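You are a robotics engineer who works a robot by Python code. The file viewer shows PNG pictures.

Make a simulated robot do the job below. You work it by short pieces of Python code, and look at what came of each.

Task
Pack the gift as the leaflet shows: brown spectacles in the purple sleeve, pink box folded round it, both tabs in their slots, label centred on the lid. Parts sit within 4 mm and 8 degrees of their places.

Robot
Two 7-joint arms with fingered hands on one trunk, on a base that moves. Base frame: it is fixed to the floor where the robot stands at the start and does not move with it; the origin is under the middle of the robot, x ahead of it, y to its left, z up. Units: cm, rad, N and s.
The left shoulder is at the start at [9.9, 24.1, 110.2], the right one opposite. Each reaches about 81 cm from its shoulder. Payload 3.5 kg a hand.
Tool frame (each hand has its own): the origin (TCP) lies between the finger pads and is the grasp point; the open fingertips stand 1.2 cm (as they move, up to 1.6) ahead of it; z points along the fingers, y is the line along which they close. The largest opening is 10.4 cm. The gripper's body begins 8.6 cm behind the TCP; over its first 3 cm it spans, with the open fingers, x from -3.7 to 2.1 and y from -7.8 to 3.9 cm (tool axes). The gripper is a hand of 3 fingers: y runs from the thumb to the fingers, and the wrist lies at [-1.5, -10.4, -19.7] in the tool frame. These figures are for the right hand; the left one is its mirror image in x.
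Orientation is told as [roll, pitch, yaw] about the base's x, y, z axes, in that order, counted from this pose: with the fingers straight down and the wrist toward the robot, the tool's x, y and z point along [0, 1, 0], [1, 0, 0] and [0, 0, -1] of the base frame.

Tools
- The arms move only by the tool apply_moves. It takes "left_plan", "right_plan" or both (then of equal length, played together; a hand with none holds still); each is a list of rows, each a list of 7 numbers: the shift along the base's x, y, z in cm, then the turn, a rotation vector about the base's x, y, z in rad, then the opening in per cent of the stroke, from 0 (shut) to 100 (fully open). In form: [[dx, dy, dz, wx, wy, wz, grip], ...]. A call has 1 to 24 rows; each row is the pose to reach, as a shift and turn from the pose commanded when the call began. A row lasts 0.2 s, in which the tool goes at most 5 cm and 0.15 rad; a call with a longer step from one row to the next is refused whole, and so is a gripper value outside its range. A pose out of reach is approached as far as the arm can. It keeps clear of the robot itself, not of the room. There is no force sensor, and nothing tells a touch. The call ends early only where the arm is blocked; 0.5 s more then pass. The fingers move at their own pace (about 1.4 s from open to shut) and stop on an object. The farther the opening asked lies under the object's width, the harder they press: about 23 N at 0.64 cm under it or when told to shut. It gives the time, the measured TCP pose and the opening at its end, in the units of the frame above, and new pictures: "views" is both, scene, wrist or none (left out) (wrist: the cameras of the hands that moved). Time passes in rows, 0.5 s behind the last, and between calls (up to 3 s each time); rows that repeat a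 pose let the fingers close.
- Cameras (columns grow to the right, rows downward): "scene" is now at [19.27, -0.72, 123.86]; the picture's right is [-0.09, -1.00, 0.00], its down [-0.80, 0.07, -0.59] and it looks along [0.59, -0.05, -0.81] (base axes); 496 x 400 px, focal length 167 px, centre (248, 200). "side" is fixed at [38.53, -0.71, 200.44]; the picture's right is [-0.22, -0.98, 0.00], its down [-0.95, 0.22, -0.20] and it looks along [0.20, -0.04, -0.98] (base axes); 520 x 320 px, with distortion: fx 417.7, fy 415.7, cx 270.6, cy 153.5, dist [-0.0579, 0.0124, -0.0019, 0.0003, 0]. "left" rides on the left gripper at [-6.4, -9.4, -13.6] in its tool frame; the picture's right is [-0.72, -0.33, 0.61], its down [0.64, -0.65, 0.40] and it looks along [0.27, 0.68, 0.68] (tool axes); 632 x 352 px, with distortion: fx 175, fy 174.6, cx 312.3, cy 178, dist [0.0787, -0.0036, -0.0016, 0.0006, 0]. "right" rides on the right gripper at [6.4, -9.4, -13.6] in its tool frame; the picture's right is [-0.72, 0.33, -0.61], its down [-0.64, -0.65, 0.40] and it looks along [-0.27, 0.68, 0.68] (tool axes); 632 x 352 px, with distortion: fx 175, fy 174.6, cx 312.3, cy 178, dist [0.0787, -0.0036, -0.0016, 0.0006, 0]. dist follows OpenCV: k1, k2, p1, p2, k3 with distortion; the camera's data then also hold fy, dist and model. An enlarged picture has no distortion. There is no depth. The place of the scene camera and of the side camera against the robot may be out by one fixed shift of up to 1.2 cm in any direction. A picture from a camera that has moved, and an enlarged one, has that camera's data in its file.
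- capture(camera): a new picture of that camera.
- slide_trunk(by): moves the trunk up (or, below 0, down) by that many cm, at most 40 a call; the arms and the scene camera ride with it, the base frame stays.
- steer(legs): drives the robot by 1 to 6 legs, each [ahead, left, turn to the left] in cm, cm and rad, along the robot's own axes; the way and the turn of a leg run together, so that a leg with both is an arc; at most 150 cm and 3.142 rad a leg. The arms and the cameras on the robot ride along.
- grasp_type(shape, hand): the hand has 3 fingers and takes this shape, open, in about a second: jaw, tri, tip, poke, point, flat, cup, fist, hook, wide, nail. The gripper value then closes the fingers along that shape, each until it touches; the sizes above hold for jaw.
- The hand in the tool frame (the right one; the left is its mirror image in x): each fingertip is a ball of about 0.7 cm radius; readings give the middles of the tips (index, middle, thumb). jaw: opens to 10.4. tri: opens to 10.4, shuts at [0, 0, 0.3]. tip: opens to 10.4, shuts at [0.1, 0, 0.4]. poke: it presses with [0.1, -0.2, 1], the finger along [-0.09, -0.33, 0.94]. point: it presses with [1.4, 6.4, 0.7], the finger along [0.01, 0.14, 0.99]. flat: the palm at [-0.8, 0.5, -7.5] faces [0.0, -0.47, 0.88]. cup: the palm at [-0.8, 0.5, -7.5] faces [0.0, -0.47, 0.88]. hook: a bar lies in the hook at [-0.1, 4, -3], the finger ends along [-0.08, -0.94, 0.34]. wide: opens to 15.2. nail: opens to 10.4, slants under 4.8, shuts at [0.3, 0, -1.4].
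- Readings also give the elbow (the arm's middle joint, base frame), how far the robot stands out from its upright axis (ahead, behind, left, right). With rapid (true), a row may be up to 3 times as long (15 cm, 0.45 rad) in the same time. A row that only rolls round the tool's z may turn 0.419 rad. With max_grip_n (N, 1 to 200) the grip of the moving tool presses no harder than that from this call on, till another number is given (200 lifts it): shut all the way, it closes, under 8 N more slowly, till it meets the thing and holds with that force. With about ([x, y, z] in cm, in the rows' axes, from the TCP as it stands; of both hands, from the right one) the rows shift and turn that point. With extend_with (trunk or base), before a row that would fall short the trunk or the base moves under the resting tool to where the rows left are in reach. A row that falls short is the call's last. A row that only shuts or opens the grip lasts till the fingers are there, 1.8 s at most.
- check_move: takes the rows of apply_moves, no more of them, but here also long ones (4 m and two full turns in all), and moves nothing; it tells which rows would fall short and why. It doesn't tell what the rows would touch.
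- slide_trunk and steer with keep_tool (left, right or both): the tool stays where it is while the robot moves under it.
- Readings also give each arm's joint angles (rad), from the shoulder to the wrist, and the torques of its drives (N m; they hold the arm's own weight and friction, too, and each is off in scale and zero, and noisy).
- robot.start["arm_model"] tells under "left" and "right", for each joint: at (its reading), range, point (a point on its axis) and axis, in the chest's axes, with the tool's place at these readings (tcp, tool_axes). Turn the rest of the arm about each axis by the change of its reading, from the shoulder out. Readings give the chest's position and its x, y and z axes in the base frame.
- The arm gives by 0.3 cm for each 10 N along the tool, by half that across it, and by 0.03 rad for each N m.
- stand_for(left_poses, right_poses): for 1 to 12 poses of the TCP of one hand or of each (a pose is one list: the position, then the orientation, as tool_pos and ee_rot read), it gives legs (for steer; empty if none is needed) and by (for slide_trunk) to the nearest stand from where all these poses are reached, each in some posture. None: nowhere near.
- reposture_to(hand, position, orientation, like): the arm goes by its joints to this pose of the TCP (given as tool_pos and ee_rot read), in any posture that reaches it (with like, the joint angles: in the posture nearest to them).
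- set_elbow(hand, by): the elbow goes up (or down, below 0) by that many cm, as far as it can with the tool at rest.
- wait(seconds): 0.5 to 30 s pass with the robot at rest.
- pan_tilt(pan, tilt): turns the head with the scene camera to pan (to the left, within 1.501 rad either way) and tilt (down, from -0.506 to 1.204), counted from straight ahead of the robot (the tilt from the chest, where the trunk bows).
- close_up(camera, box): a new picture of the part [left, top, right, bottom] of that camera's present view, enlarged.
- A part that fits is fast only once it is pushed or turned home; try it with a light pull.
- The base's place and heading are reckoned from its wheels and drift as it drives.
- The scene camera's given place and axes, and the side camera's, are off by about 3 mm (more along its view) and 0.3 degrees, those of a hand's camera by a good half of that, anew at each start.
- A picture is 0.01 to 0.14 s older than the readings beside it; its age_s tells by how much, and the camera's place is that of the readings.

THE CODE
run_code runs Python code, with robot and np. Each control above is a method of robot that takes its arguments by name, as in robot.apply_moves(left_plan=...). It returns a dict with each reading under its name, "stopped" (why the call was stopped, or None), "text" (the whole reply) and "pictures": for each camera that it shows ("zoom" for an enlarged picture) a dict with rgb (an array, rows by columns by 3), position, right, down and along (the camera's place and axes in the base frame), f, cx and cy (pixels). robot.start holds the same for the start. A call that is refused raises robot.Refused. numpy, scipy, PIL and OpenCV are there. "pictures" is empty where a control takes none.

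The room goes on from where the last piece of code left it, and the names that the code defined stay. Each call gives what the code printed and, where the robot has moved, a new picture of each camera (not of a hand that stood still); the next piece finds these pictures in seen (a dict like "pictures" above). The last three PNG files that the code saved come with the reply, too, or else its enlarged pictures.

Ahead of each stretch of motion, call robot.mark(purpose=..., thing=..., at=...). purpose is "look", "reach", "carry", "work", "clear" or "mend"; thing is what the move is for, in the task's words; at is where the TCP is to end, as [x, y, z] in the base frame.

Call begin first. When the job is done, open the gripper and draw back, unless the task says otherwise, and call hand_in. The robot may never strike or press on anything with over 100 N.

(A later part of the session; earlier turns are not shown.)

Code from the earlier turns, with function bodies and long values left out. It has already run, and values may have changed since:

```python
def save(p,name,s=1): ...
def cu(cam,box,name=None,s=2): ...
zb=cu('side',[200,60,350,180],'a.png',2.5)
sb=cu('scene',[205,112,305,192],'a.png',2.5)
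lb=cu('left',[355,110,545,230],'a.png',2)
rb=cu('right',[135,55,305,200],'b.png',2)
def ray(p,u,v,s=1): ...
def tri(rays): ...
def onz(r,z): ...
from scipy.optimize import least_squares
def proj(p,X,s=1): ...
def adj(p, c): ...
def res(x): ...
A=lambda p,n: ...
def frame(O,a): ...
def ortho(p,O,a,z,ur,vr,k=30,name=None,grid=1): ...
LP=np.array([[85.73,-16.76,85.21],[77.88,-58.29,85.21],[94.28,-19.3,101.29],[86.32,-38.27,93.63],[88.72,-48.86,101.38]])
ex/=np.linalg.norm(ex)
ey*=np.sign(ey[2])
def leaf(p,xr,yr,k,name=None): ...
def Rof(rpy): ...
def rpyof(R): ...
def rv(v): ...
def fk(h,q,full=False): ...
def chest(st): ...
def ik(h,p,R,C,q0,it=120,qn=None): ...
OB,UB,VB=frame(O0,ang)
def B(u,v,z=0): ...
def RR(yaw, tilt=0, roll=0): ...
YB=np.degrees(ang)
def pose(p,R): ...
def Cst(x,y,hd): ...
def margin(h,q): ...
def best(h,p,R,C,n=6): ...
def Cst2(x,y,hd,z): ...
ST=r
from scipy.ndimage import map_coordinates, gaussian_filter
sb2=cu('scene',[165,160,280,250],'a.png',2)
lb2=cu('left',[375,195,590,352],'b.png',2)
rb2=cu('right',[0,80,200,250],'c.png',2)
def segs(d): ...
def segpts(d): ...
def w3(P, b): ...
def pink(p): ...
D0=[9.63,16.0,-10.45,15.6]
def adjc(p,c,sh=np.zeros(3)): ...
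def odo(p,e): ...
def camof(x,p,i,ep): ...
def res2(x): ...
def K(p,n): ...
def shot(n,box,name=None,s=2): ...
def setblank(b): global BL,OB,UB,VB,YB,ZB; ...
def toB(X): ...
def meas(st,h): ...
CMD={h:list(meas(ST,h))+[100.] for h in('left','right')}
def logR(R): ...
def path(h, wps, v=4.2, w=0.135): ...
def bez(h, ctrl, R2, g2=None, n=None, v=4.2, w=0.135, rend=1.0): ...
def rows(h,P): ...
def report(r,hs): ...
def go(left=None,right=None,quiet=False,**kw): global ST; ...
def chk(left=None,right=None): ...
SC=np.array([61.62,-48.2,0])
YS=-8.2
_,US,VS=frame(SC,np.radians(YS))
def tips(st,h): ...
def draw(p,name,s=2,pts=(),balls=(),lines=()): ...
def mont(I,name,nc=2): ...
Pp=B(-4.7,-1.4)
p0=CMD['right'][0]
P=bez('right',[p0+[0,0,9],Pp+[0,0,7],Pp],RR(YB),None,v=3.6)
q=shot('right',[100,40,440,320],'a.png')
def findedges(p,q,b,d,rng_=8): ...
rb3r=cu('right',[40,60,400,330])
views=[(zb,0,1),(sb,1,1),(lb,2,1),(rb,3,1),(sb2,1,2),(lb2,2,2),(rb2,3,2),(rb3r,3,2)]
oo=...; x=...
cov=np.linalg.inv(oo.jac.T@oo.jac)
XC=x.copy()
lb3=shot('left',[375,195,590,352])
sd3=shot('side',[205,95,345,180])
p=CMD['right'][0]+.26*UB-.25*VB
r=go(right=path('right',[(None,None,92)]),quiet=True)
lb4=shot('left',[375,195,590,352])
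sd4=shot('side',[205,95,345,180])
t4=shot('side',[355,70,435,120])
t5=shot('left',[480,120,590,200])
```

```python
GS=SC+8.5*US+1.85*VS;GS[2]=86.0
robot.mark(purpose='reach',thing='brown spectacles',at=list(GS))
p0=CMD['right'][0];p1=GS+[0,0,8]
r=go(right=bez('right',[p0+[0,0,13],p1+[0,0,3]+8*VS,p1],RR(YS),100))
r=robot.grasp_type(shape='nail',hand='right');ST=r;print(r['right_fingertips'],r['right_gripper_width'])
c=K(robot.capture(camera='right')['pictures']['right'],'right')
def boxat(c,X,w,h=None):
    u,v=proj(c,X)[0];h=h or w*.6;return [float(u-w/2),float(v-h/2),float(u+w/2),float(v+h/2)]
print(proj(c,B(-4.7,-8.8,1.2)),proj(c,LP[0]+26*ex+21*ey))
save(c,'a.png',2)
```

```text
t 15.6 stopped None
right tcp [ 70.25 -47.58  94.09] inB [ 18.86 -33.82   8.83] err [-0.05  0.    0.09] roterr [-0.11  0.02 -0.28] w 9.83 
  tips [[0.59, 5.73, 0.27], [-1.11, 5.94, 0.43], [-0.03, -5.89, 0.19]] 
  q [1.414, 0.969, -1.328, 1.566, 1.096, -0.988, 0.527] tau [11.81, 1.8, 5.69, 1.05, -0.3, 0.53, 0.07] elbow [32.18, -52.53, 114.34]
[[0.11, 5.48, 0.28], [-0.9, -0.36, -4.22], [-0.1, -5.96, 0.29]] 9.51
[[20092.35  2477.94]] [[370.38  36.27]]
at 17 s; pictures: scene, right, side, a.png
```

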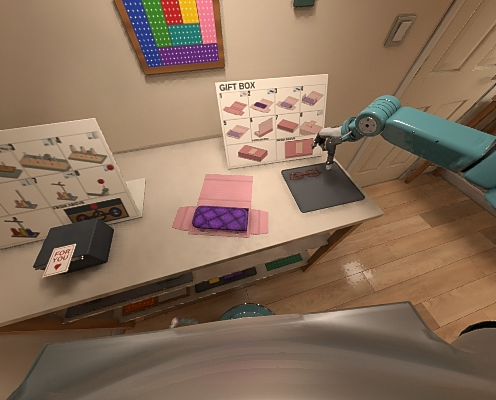

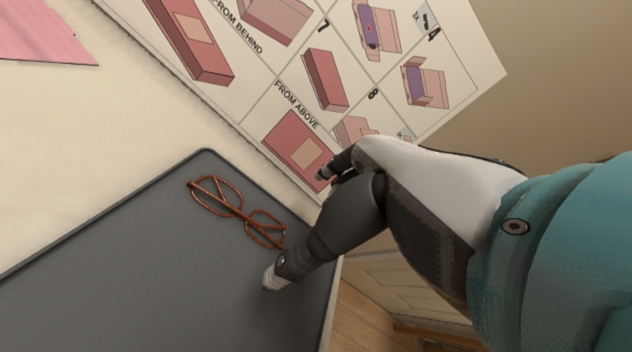

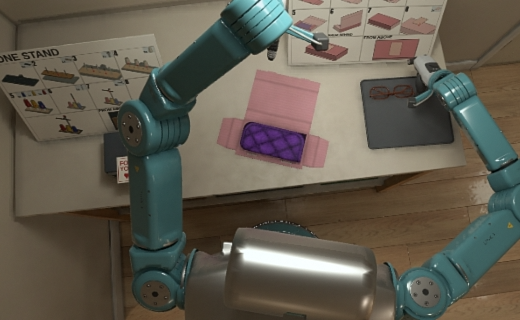

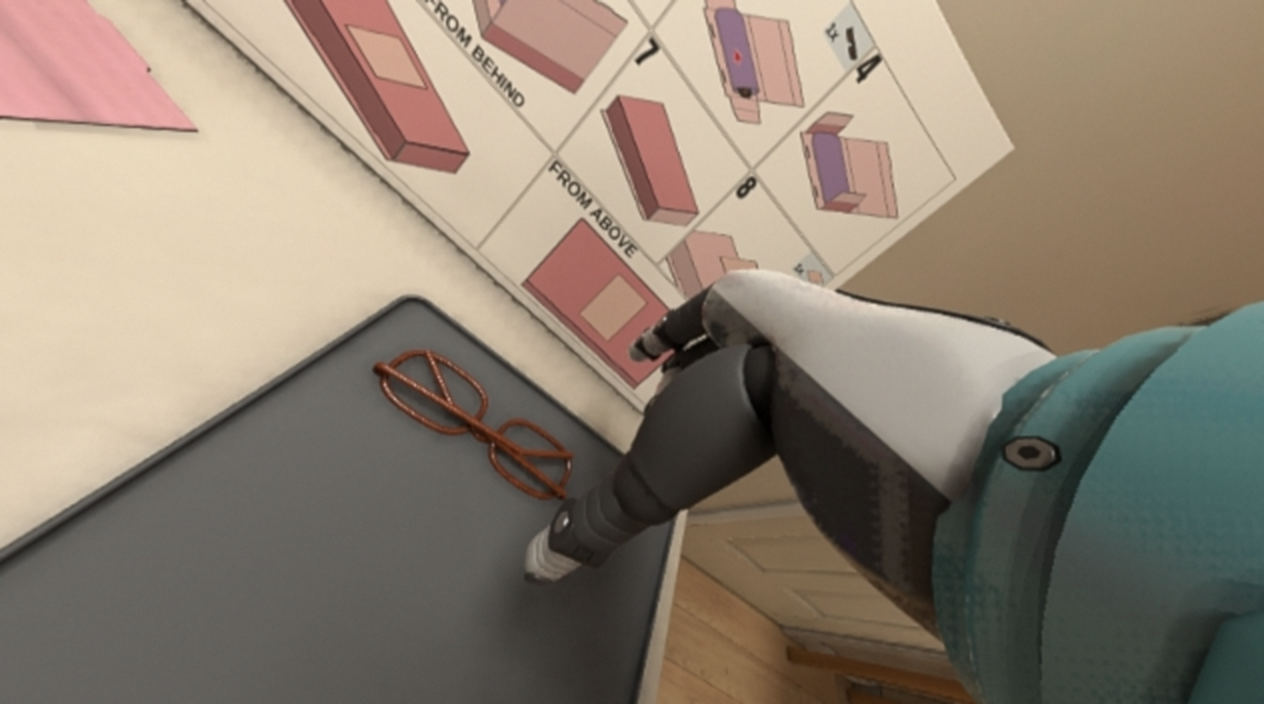

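```python
q=shot('right',[335,0,440,66]);
LP_old=LP.copy();LP=LP+[-.1,.3,.1]
leaf(q,(20.5,32),(17.5,28),110,'a.png')
q=shot('left',[440,255,560,345],'b.png');q=shot('scene',[185,195,275,245],'c.png',2.4)
```

```text
at 17 s; pictures: a.png, b.png, c.png
```

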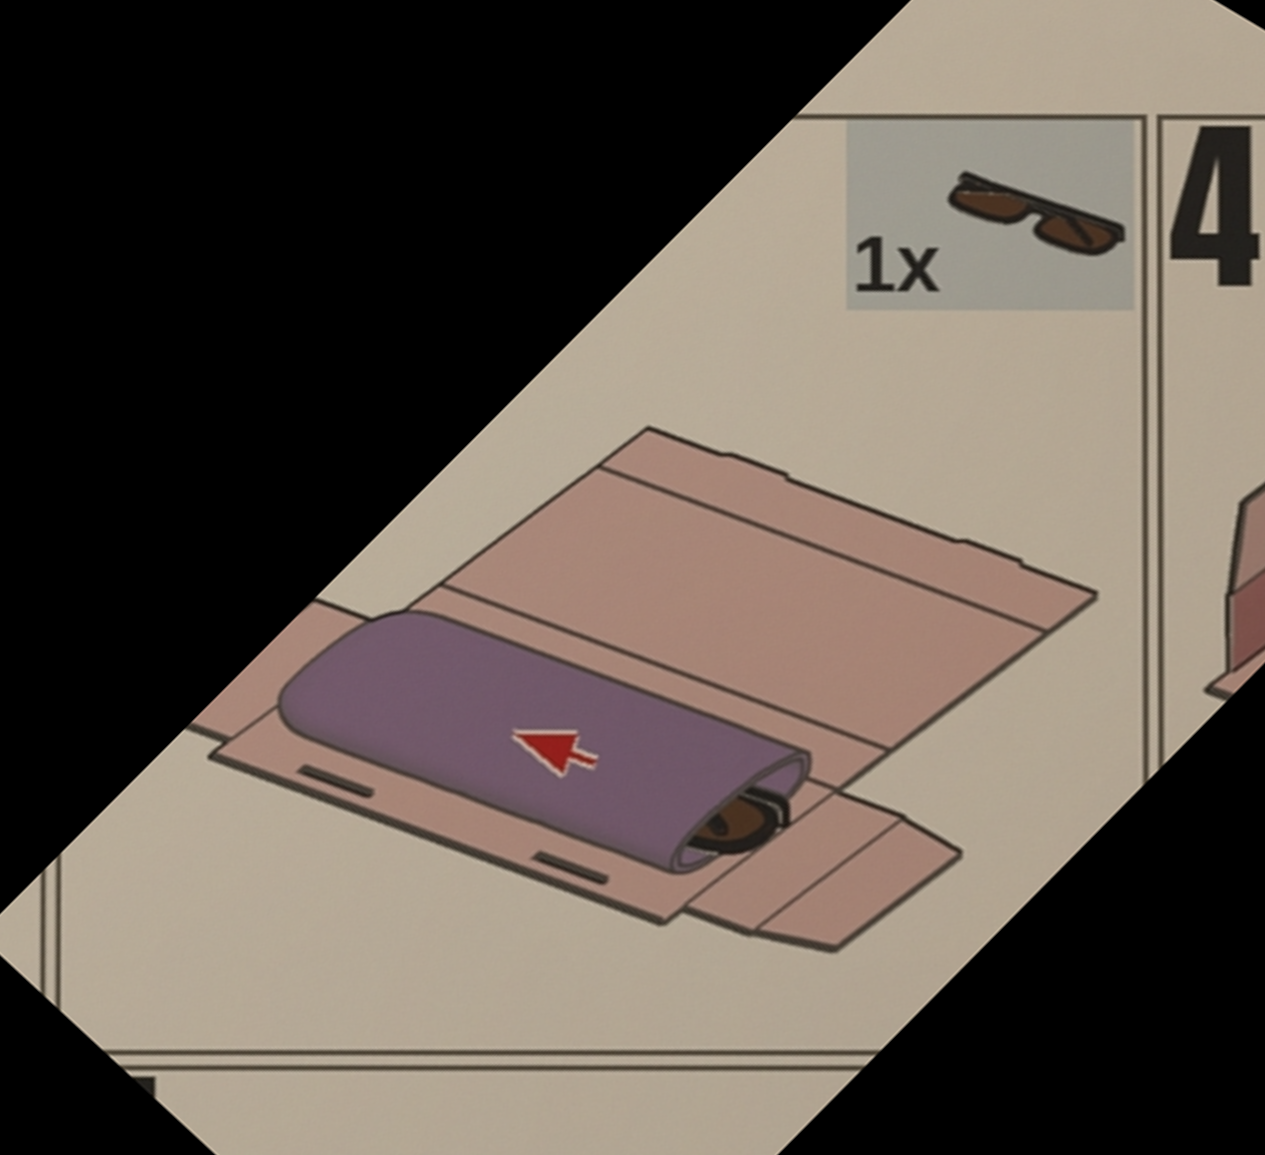

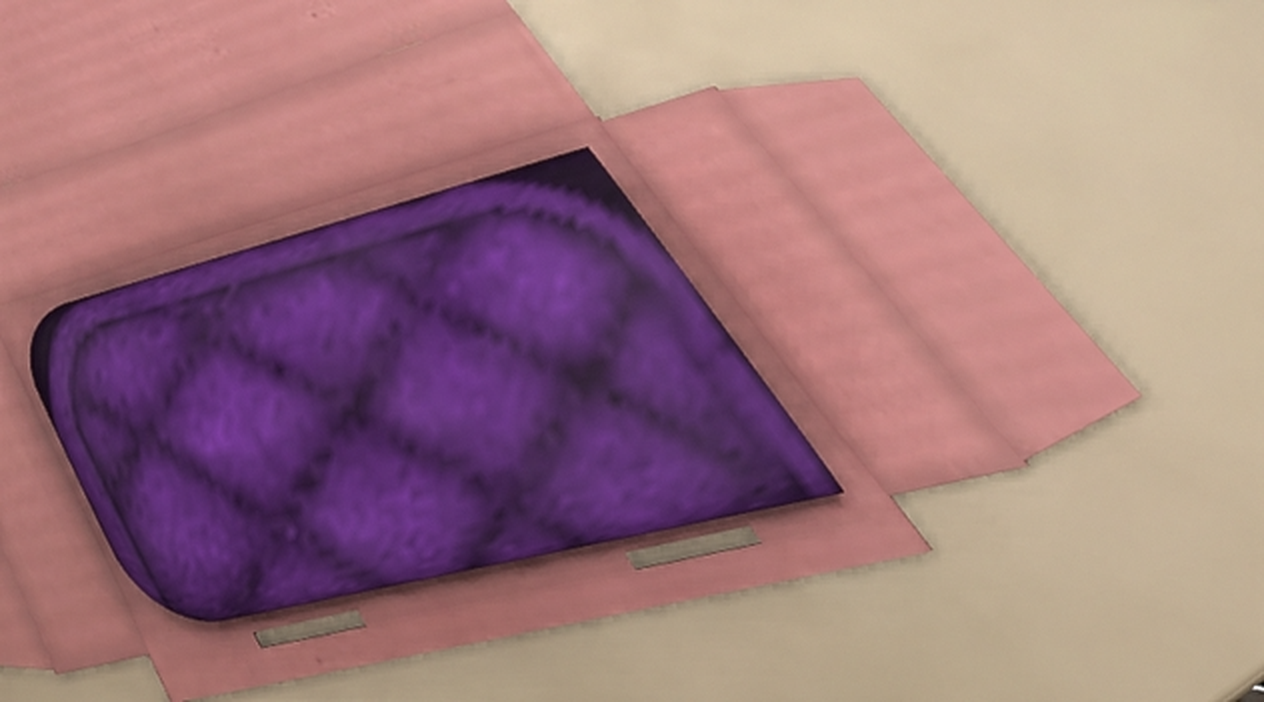

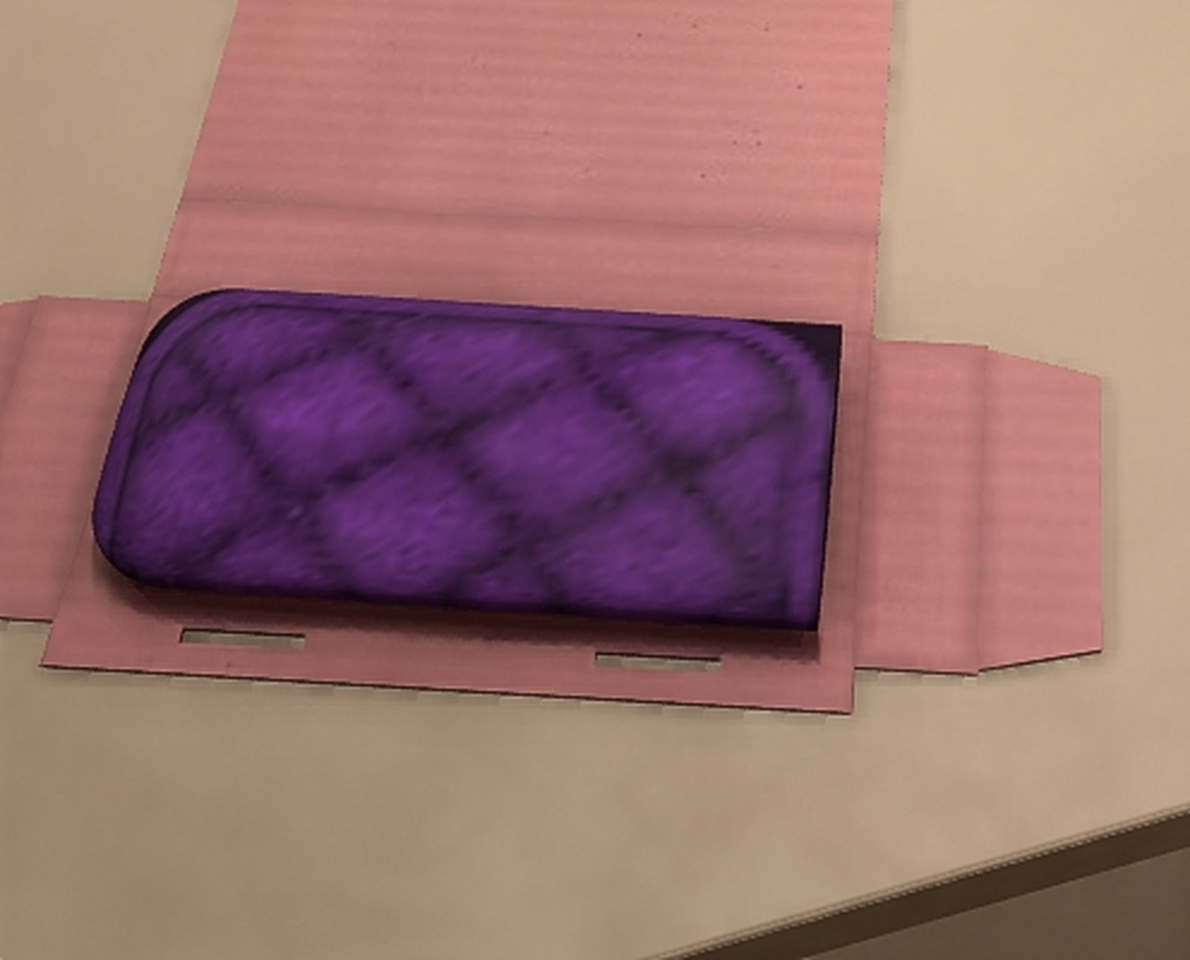

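```python
GS=SC+8.5*US+9.3*VS;GS[2]=86.0
Pi=B(-4.65,-21,.8);Pe=B(-4.65,-10,.8)
def seqik(h,P,q0=None,C=None,show=1):
    C=C or chest(ST);q=np.array(ST[h+'_joint angles'] if q0 is None else q0)
    for i,(p,R,g) in enumerate(P):
        q,e1,e2=ik(h,p,R,C,q)
        if show and (i%show==0 or i==len(P)-1):
            el=C[1]@fk(h,q,True)[2][3]+C[0];print(i,p,q,'m %.2f e %.2f %.3f'%(margin(h,q).min(),e1,e2),'elbow',el)
    return q
P=path('right',[(GS+[0,0,3],RR(YS),47),(GS,None,None),(GS+[0,0,4],None,None),((GS+Pi)/2+[0,0,5],RR(70),None),(Pi+[0,0,3],RR(YB+180),None),(Pi,None,None),(Pe,None,None)])
seqik('right',P,show=3);chk(right=P)
for p in (Pi,Pe): print(best('right',p,RR(YB+180),chest(ST),20))
```

```text
0 [ 70.65 -45.12  92.33] [ 1.39  0.93 -1.35  1.59  1.03 -0.98  0.61] m 0.92 e 0.00 0.000 elbow [ 33.02 -52.08 113.46]
3 [ 71.36 -40.21  86.  ] [ 1.28  0.82 -1.4   1.58  0.83 -0.93  0.79] m 0.93 e 0.00 0.000 elbow [ 35.06 -50.18 110.35]
6 [ 69.84 -38.9   90.19] [ 1.36  0.9  -1.39  1.67  1.07 -0.9   0.47] m 0.84 e 0.00 0.000 elbow [ 33.63 -51.58 112.54]
9 [ 67.56 -36.94  90.47] [ 1.37  0.94 -1.4   1.67  1.4  -0.84 -0.06] m 0.84 e 0.00 0.000 elbow [ 32.64 -52.15 113.02]
12 [ 65.29 -34.97  90.75] [ 1.36  0.93 -1.37  1.63  1.69 -0.94 -0.57] m 0.88 e 0.00 0.000 elbow [ 32.85 -52.01 112.84]
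15 [ 63.01 -33.01  91.03] [ 1.35  0.88 -1.34  1.58  1.86 -1.12 -0.96] m 0.89 e 0.00 0.000 elbow [ 34.08 -51.34 112.47]
18 [ 60.73 -31.05  90.49] [ 1.36  0.8  -1.34  1.52  1.95 -1.33 -1.3 ] m 0.68 e 0.00 0.000 elbow [ 36.19 -50.01 111.91]
21 [ 58.45 -29.08  89.96] [ 1.37  0.7  -1.37  1.5   1.96 -1.52 -1.57] m 0.49 e 0.00 0.000 elbow [ 38.5  -48.33 111.54]
24 [ 56.18 -27.12  89.42] [ 1.38  0.61 -1.42  1.52  1.94 -1.68 -1.8 ] m 0.33 e 0.00 0.000 elbow [ 40.66 -46.43 111.27]
27 [ 54.66 -25.81  86.06] [ 1.35  0.53 -1.48  1.52  1.85 -1.73 -1.98] m 0.28 e 0.00 0.000 elbow [ 41.85 -44.62 109.79]
30 [ 59.44 -15.91  86.06] [ 1.37  0.19 -1.49  1.22  1.85 -1.71 -1.93] m 0.29 e 0.01 0.000 elbow [ 47.36 -35.82 109.42]
31 rows; every row is in reach
right fingertips at the last pose, as now bent (base frame): [[54.1, -13.4, 85.7], [60.1, -15.3, 90.6], [64.8, -18.5, 85.8]]
(np.float64(0.4648038350332535), array([ 1.56,  0.52, -1.8 ,  1.52,  2.05, -1.54, -2.05]))
(np.float64(0.5445387613334509), array([ 1.65,  0.14, -1.96,  1.22, -0.88,  1.45,  1.07]))
at 17 s; pictures: scene, side
```

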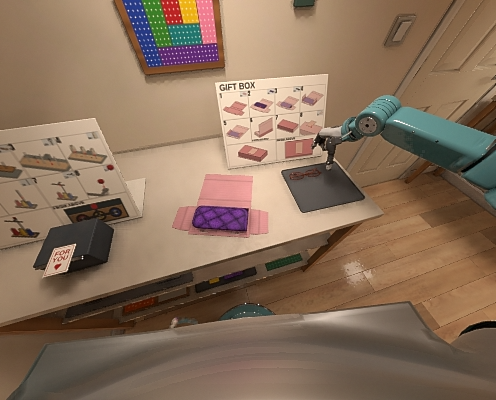

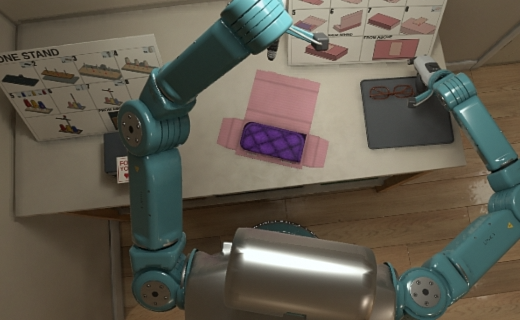

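```python
robot.mark(purpose='reach',thing='brown spectacles',at=list(GS))
p1=GS.copy();p1[2]=88.4
r=go(right=bez('right',[p1+[0,0,3],p1],RR(YS),46,n=5)+[(p1,RR(YS),46)])
q=shot('right',[255,140,365,270]);draw(q,'a.png',2.4,balls=tips(ST,'right'));n_r=q
q=shot('scene',[285,140,335,190]);draw(q,'b.png',2.4,balls=tips(ST,'right'));n_s=q
q=shot('left',[490,120,570,200]);draw(q,'c.png',2.4,balls=tips(ST,'right'));n_l=q;print(tips(ST,'right'))
```

```text
t 18.4 stopped None
right tcp [ 71.25 -40.14  88.32] inB [ 16.52 -26.68   3.06] err [-0.11  0.07 -0.08] roterr [-0.13 -0.1   0.06] w 5.06 
  tips [[0.0, 2.99, -1.1], [-0.93, -0.38, -4.85], [-0.01, -2.99, -1.42]] 
  q [1.332, 0.841, -1.4, 1.63, 0.873, -0.972, 0.785] tau [12.16, 2.1, 5.78, 1.18, -0.26, 0.58, -0.02] elbow [34.86, -50.56, 111.63]
[[ 74.21 -40.56  89.43]
 [ 70.73 -41.    93.17]
 [ 68.29 -39.72  89.73]]
at 18 s; pictures: scene, right, side, a.png, b.png, c.png
```

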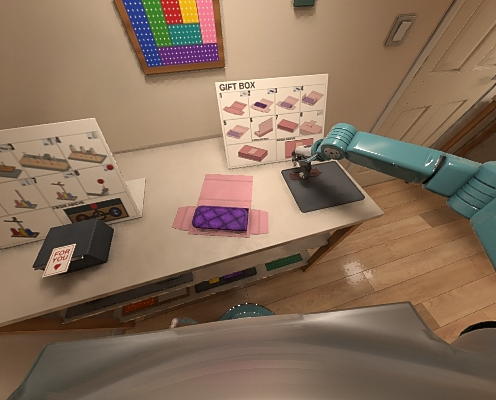

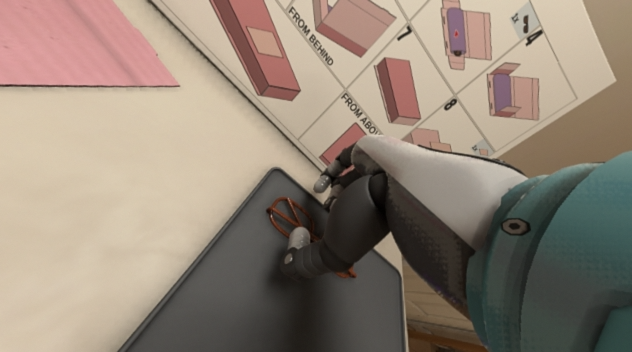

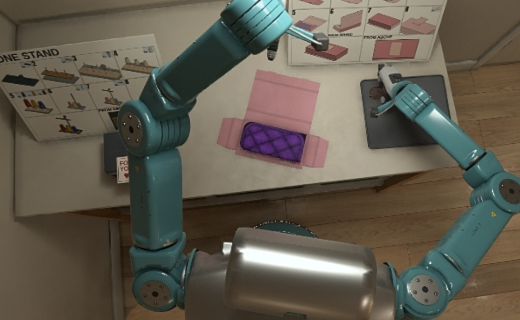

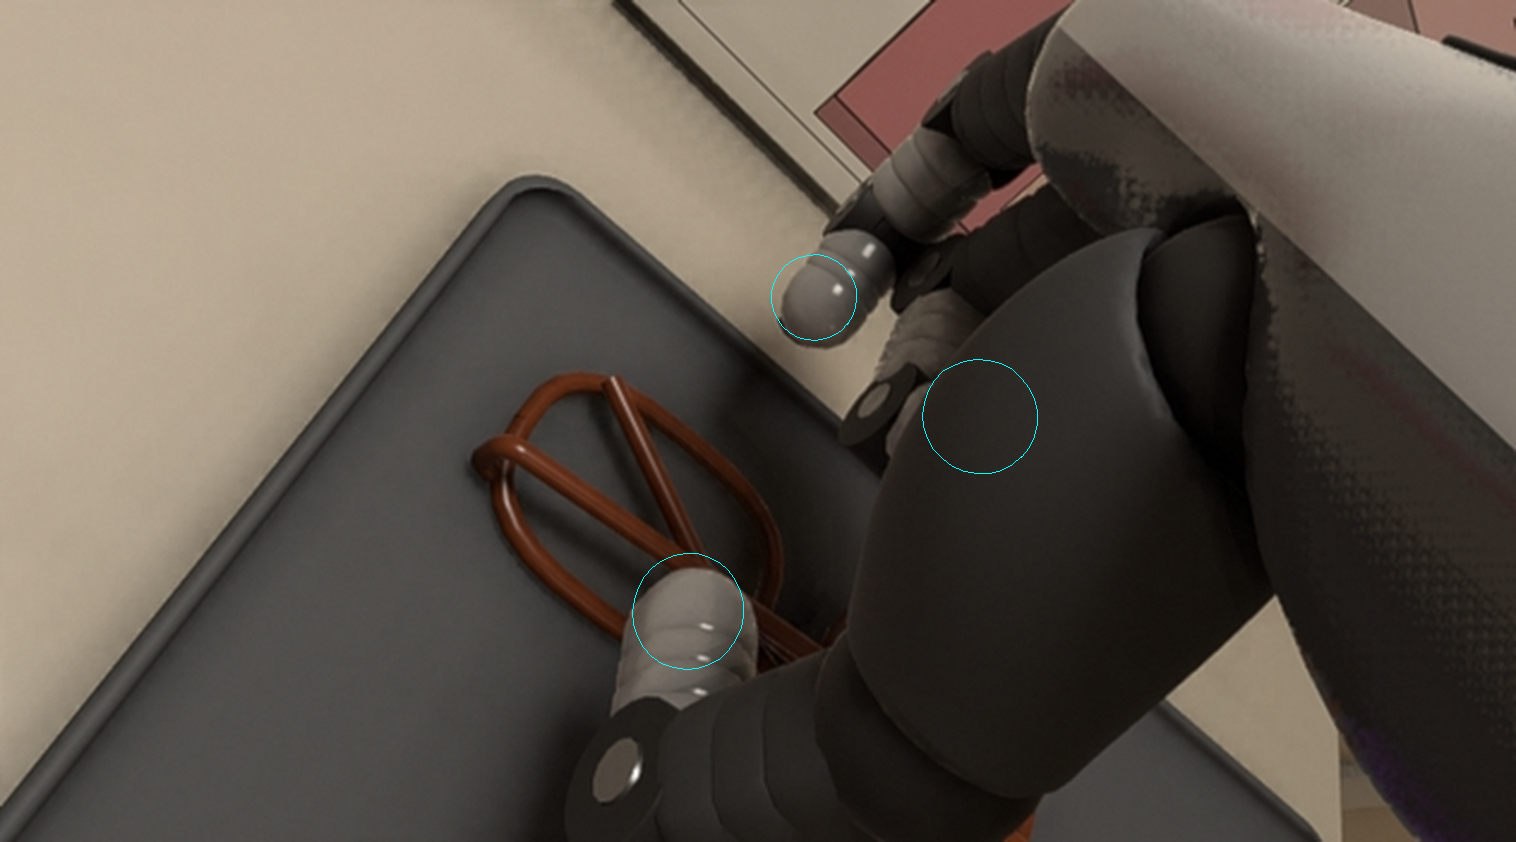

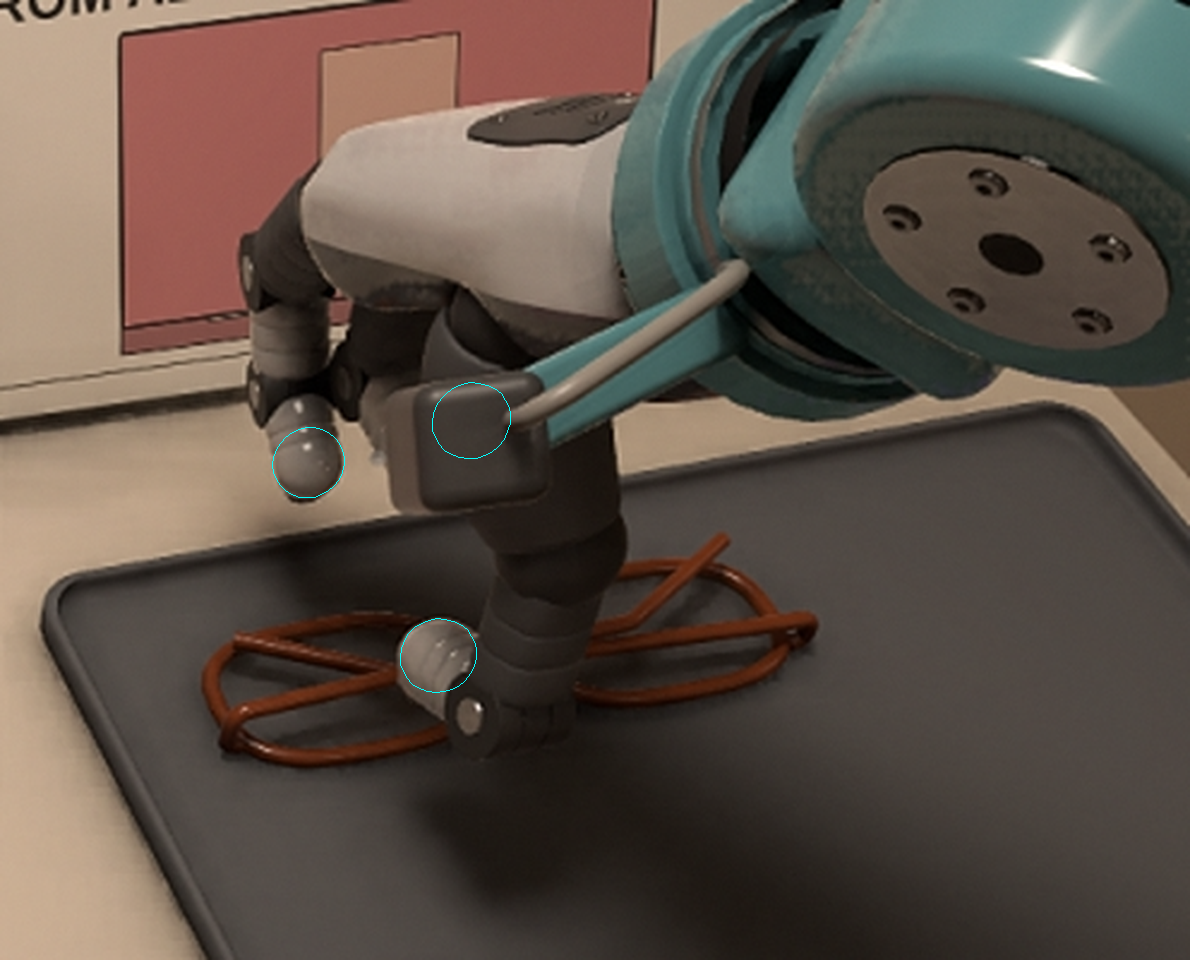

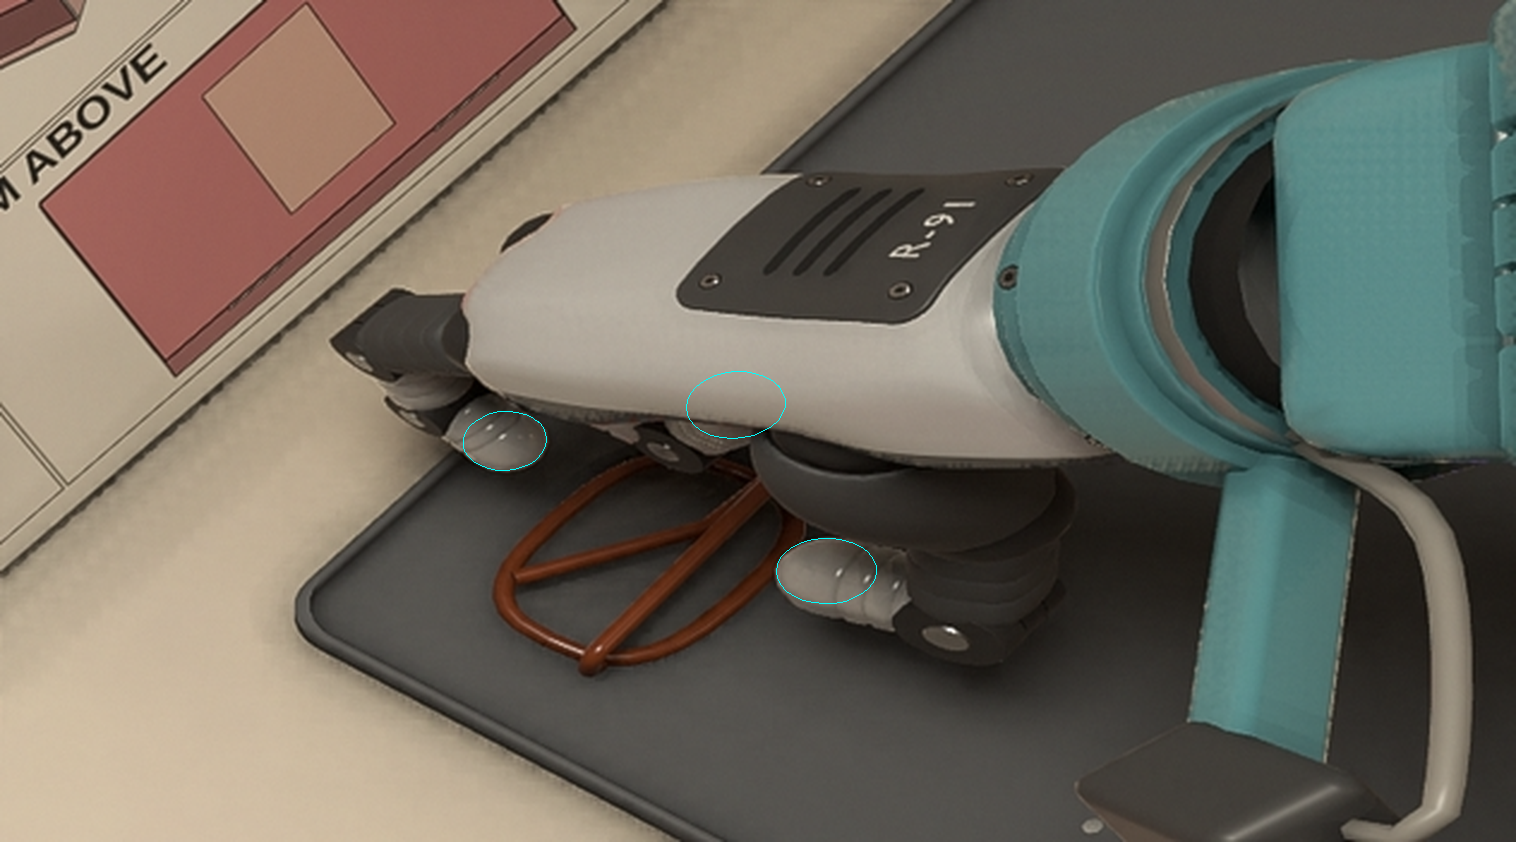

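```python
r=robot.capture(camera='scene');print(r['text'])
p,R=meas(ST,'right')
for n,a,b,c in [('thumbIP',(618,770),(471,716),(945,637)),('idxDIP',(848,212),(254,388),(408,418)),('idxPIP',(950,90),(247,270),(356,357))]:
    X,e=tri([ray(n_r,*a,2.4),ray(n_s,*b,2.4),ray(n_l,*c,2.4)]);print(n,(X-p)@R,np.array(e))
q=shot('side',[365,60,420,105]);draw(q,'a.png',2.4,balls=tips(ST,'right'))
q=shot('left',[500,140,550,185]);draw(q,'b.png',2.4)
q=shot('right',[280,160,340,265]);draw(q,'c.png',2.4);
```

```text
taken
thumbIP [ 0.52 -5.28 -2.17] [0.17 0.07 0.1 ]
idxDIP [ 0.5   4.64 -1.63] [0.21 0.17 0.13]
idxPIP [ 0.8   5.64 -4.02] [0.11 0.08 0.05]
at 18 s; pictures: a.png, b.png, c.png
```

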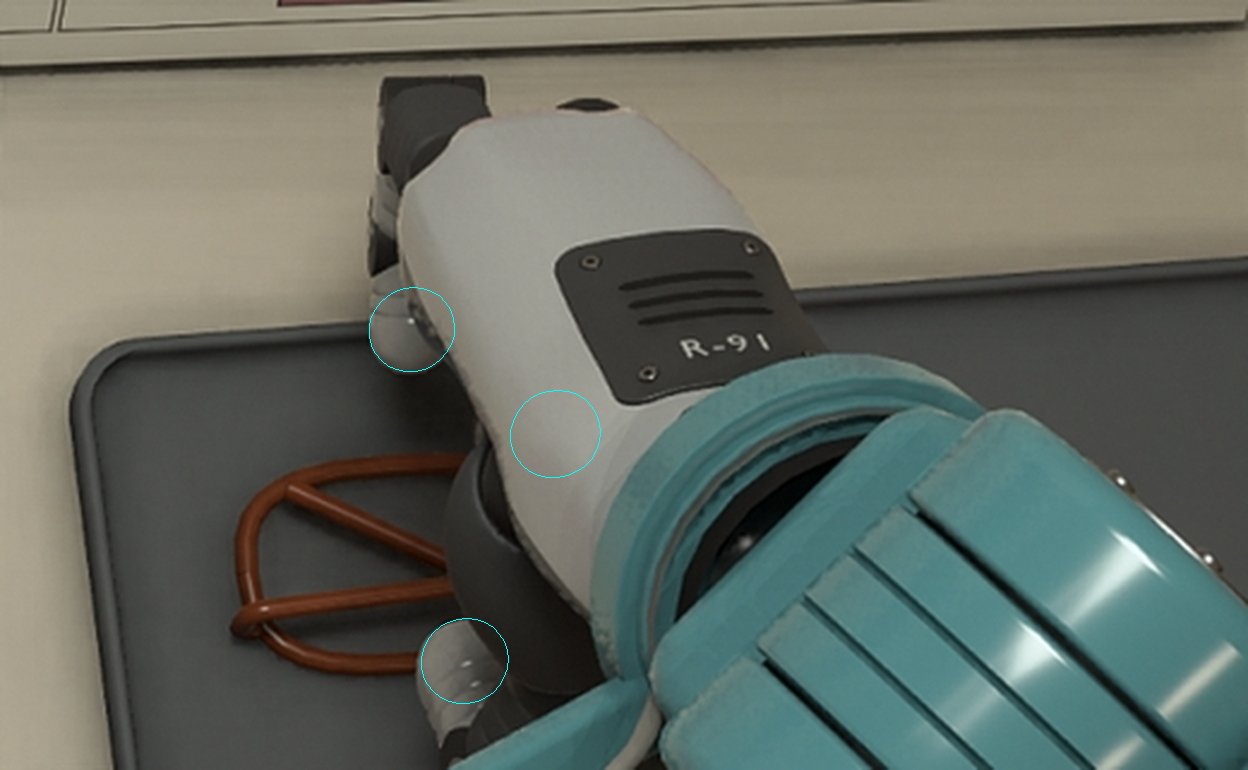

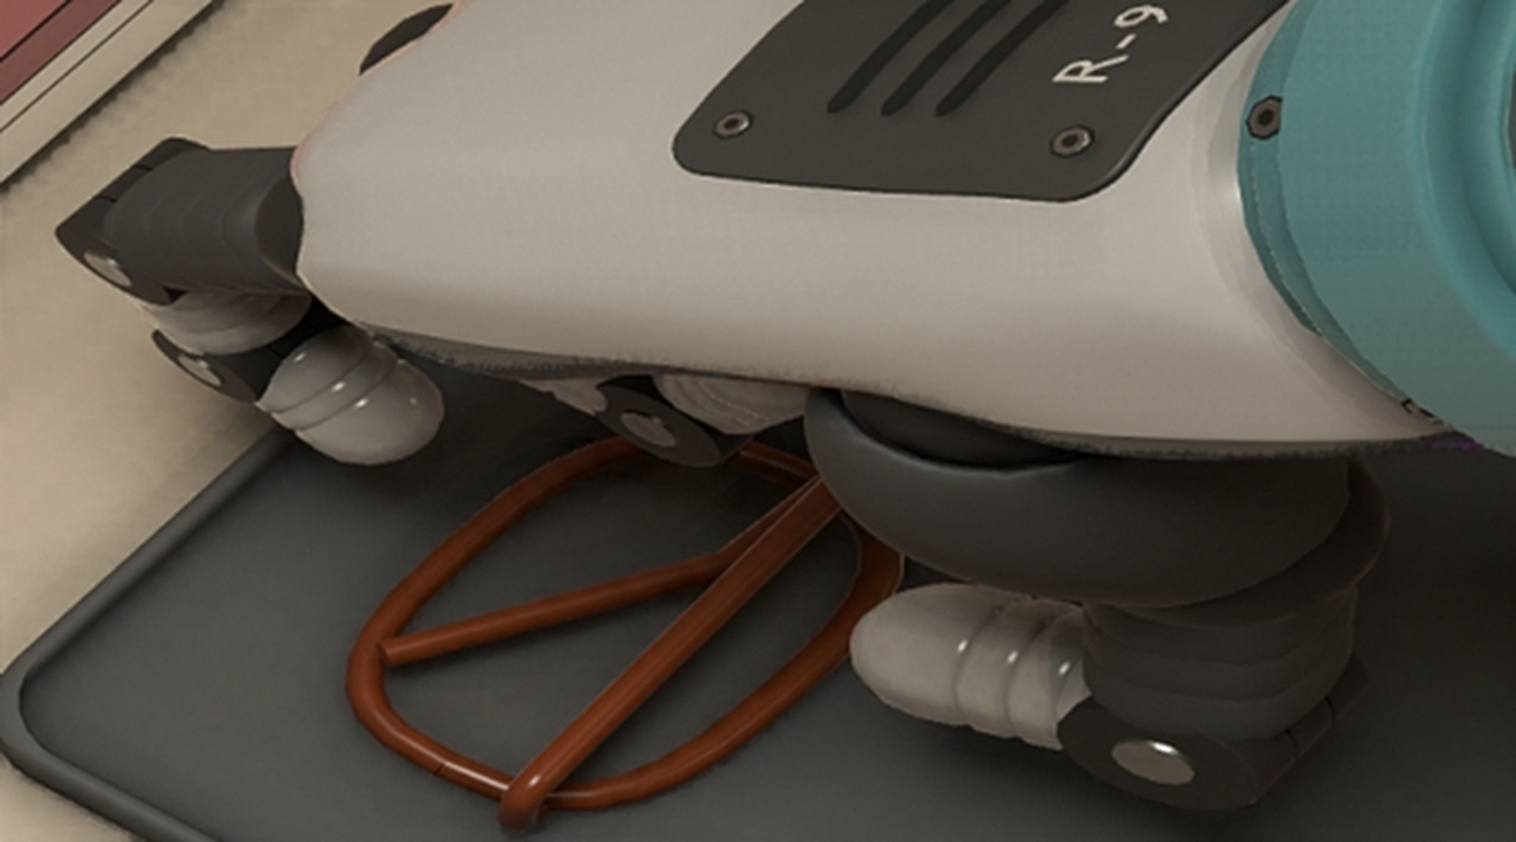

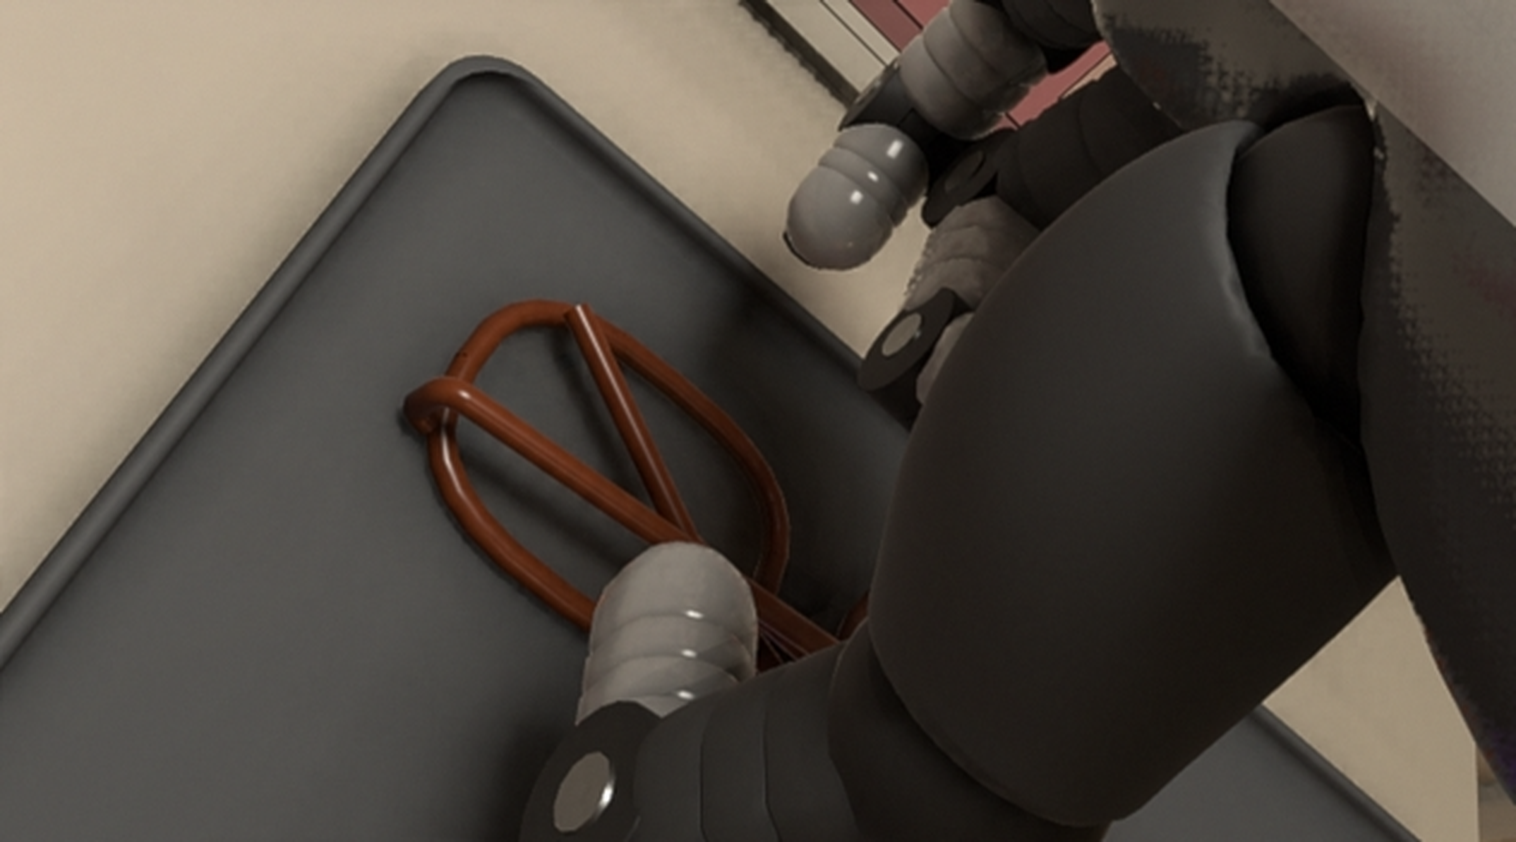

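```python
CMD['right'][0]=CMD['right'][0]+np.array([-.1,.04,-.03])
p=GS.copy();p[2]=85.0
r=go(right=path('right',[(p+[0,0,1.6],None,None),(p+[0,0,.5],None,None),(p,None,None)]))
q=shot('right',[255,140,365,270]);draw(q,'a.png',2.2,balls=tips(ST,'right'))
q=shot('scene',[285,145,335,190]);draw(q,'b.png',2.4);
q=shot('left',[495,140,555,190]);draw(q,'c.png',2.2);print(tips(ST,'right'))
```

```text
t 19.4 stopped None
right tcp [ 71.42 -40.07  84.9 ] inB [ 16.65 -26.55  -0.36] err [ 0.06  0.14 -0.1 ] roterr [-0.13 -0.1   0.18] w 4.83 
  tips [[0.06, 3.11, -1.35], [-0.93, -0.35, -4.69], [0.18, -3.08, -1.41]] 
  q [1.271, 0.812, -1.41, 1.567, 0.82, -0.906, 0.792] tau [11.93, 2.53, 5.79, 1.17, -0.33, 0.61, 0.01] elbow [35.08, -50.1, 109.9]
[[ 74.51 -40.44  86.26]
 [ 70.94 -40.93  89.59]
 [ 68.39 -39.46  86.3 ]]
at 19 s; pictures: scene, right, side, a.png, b.png, c.png
```

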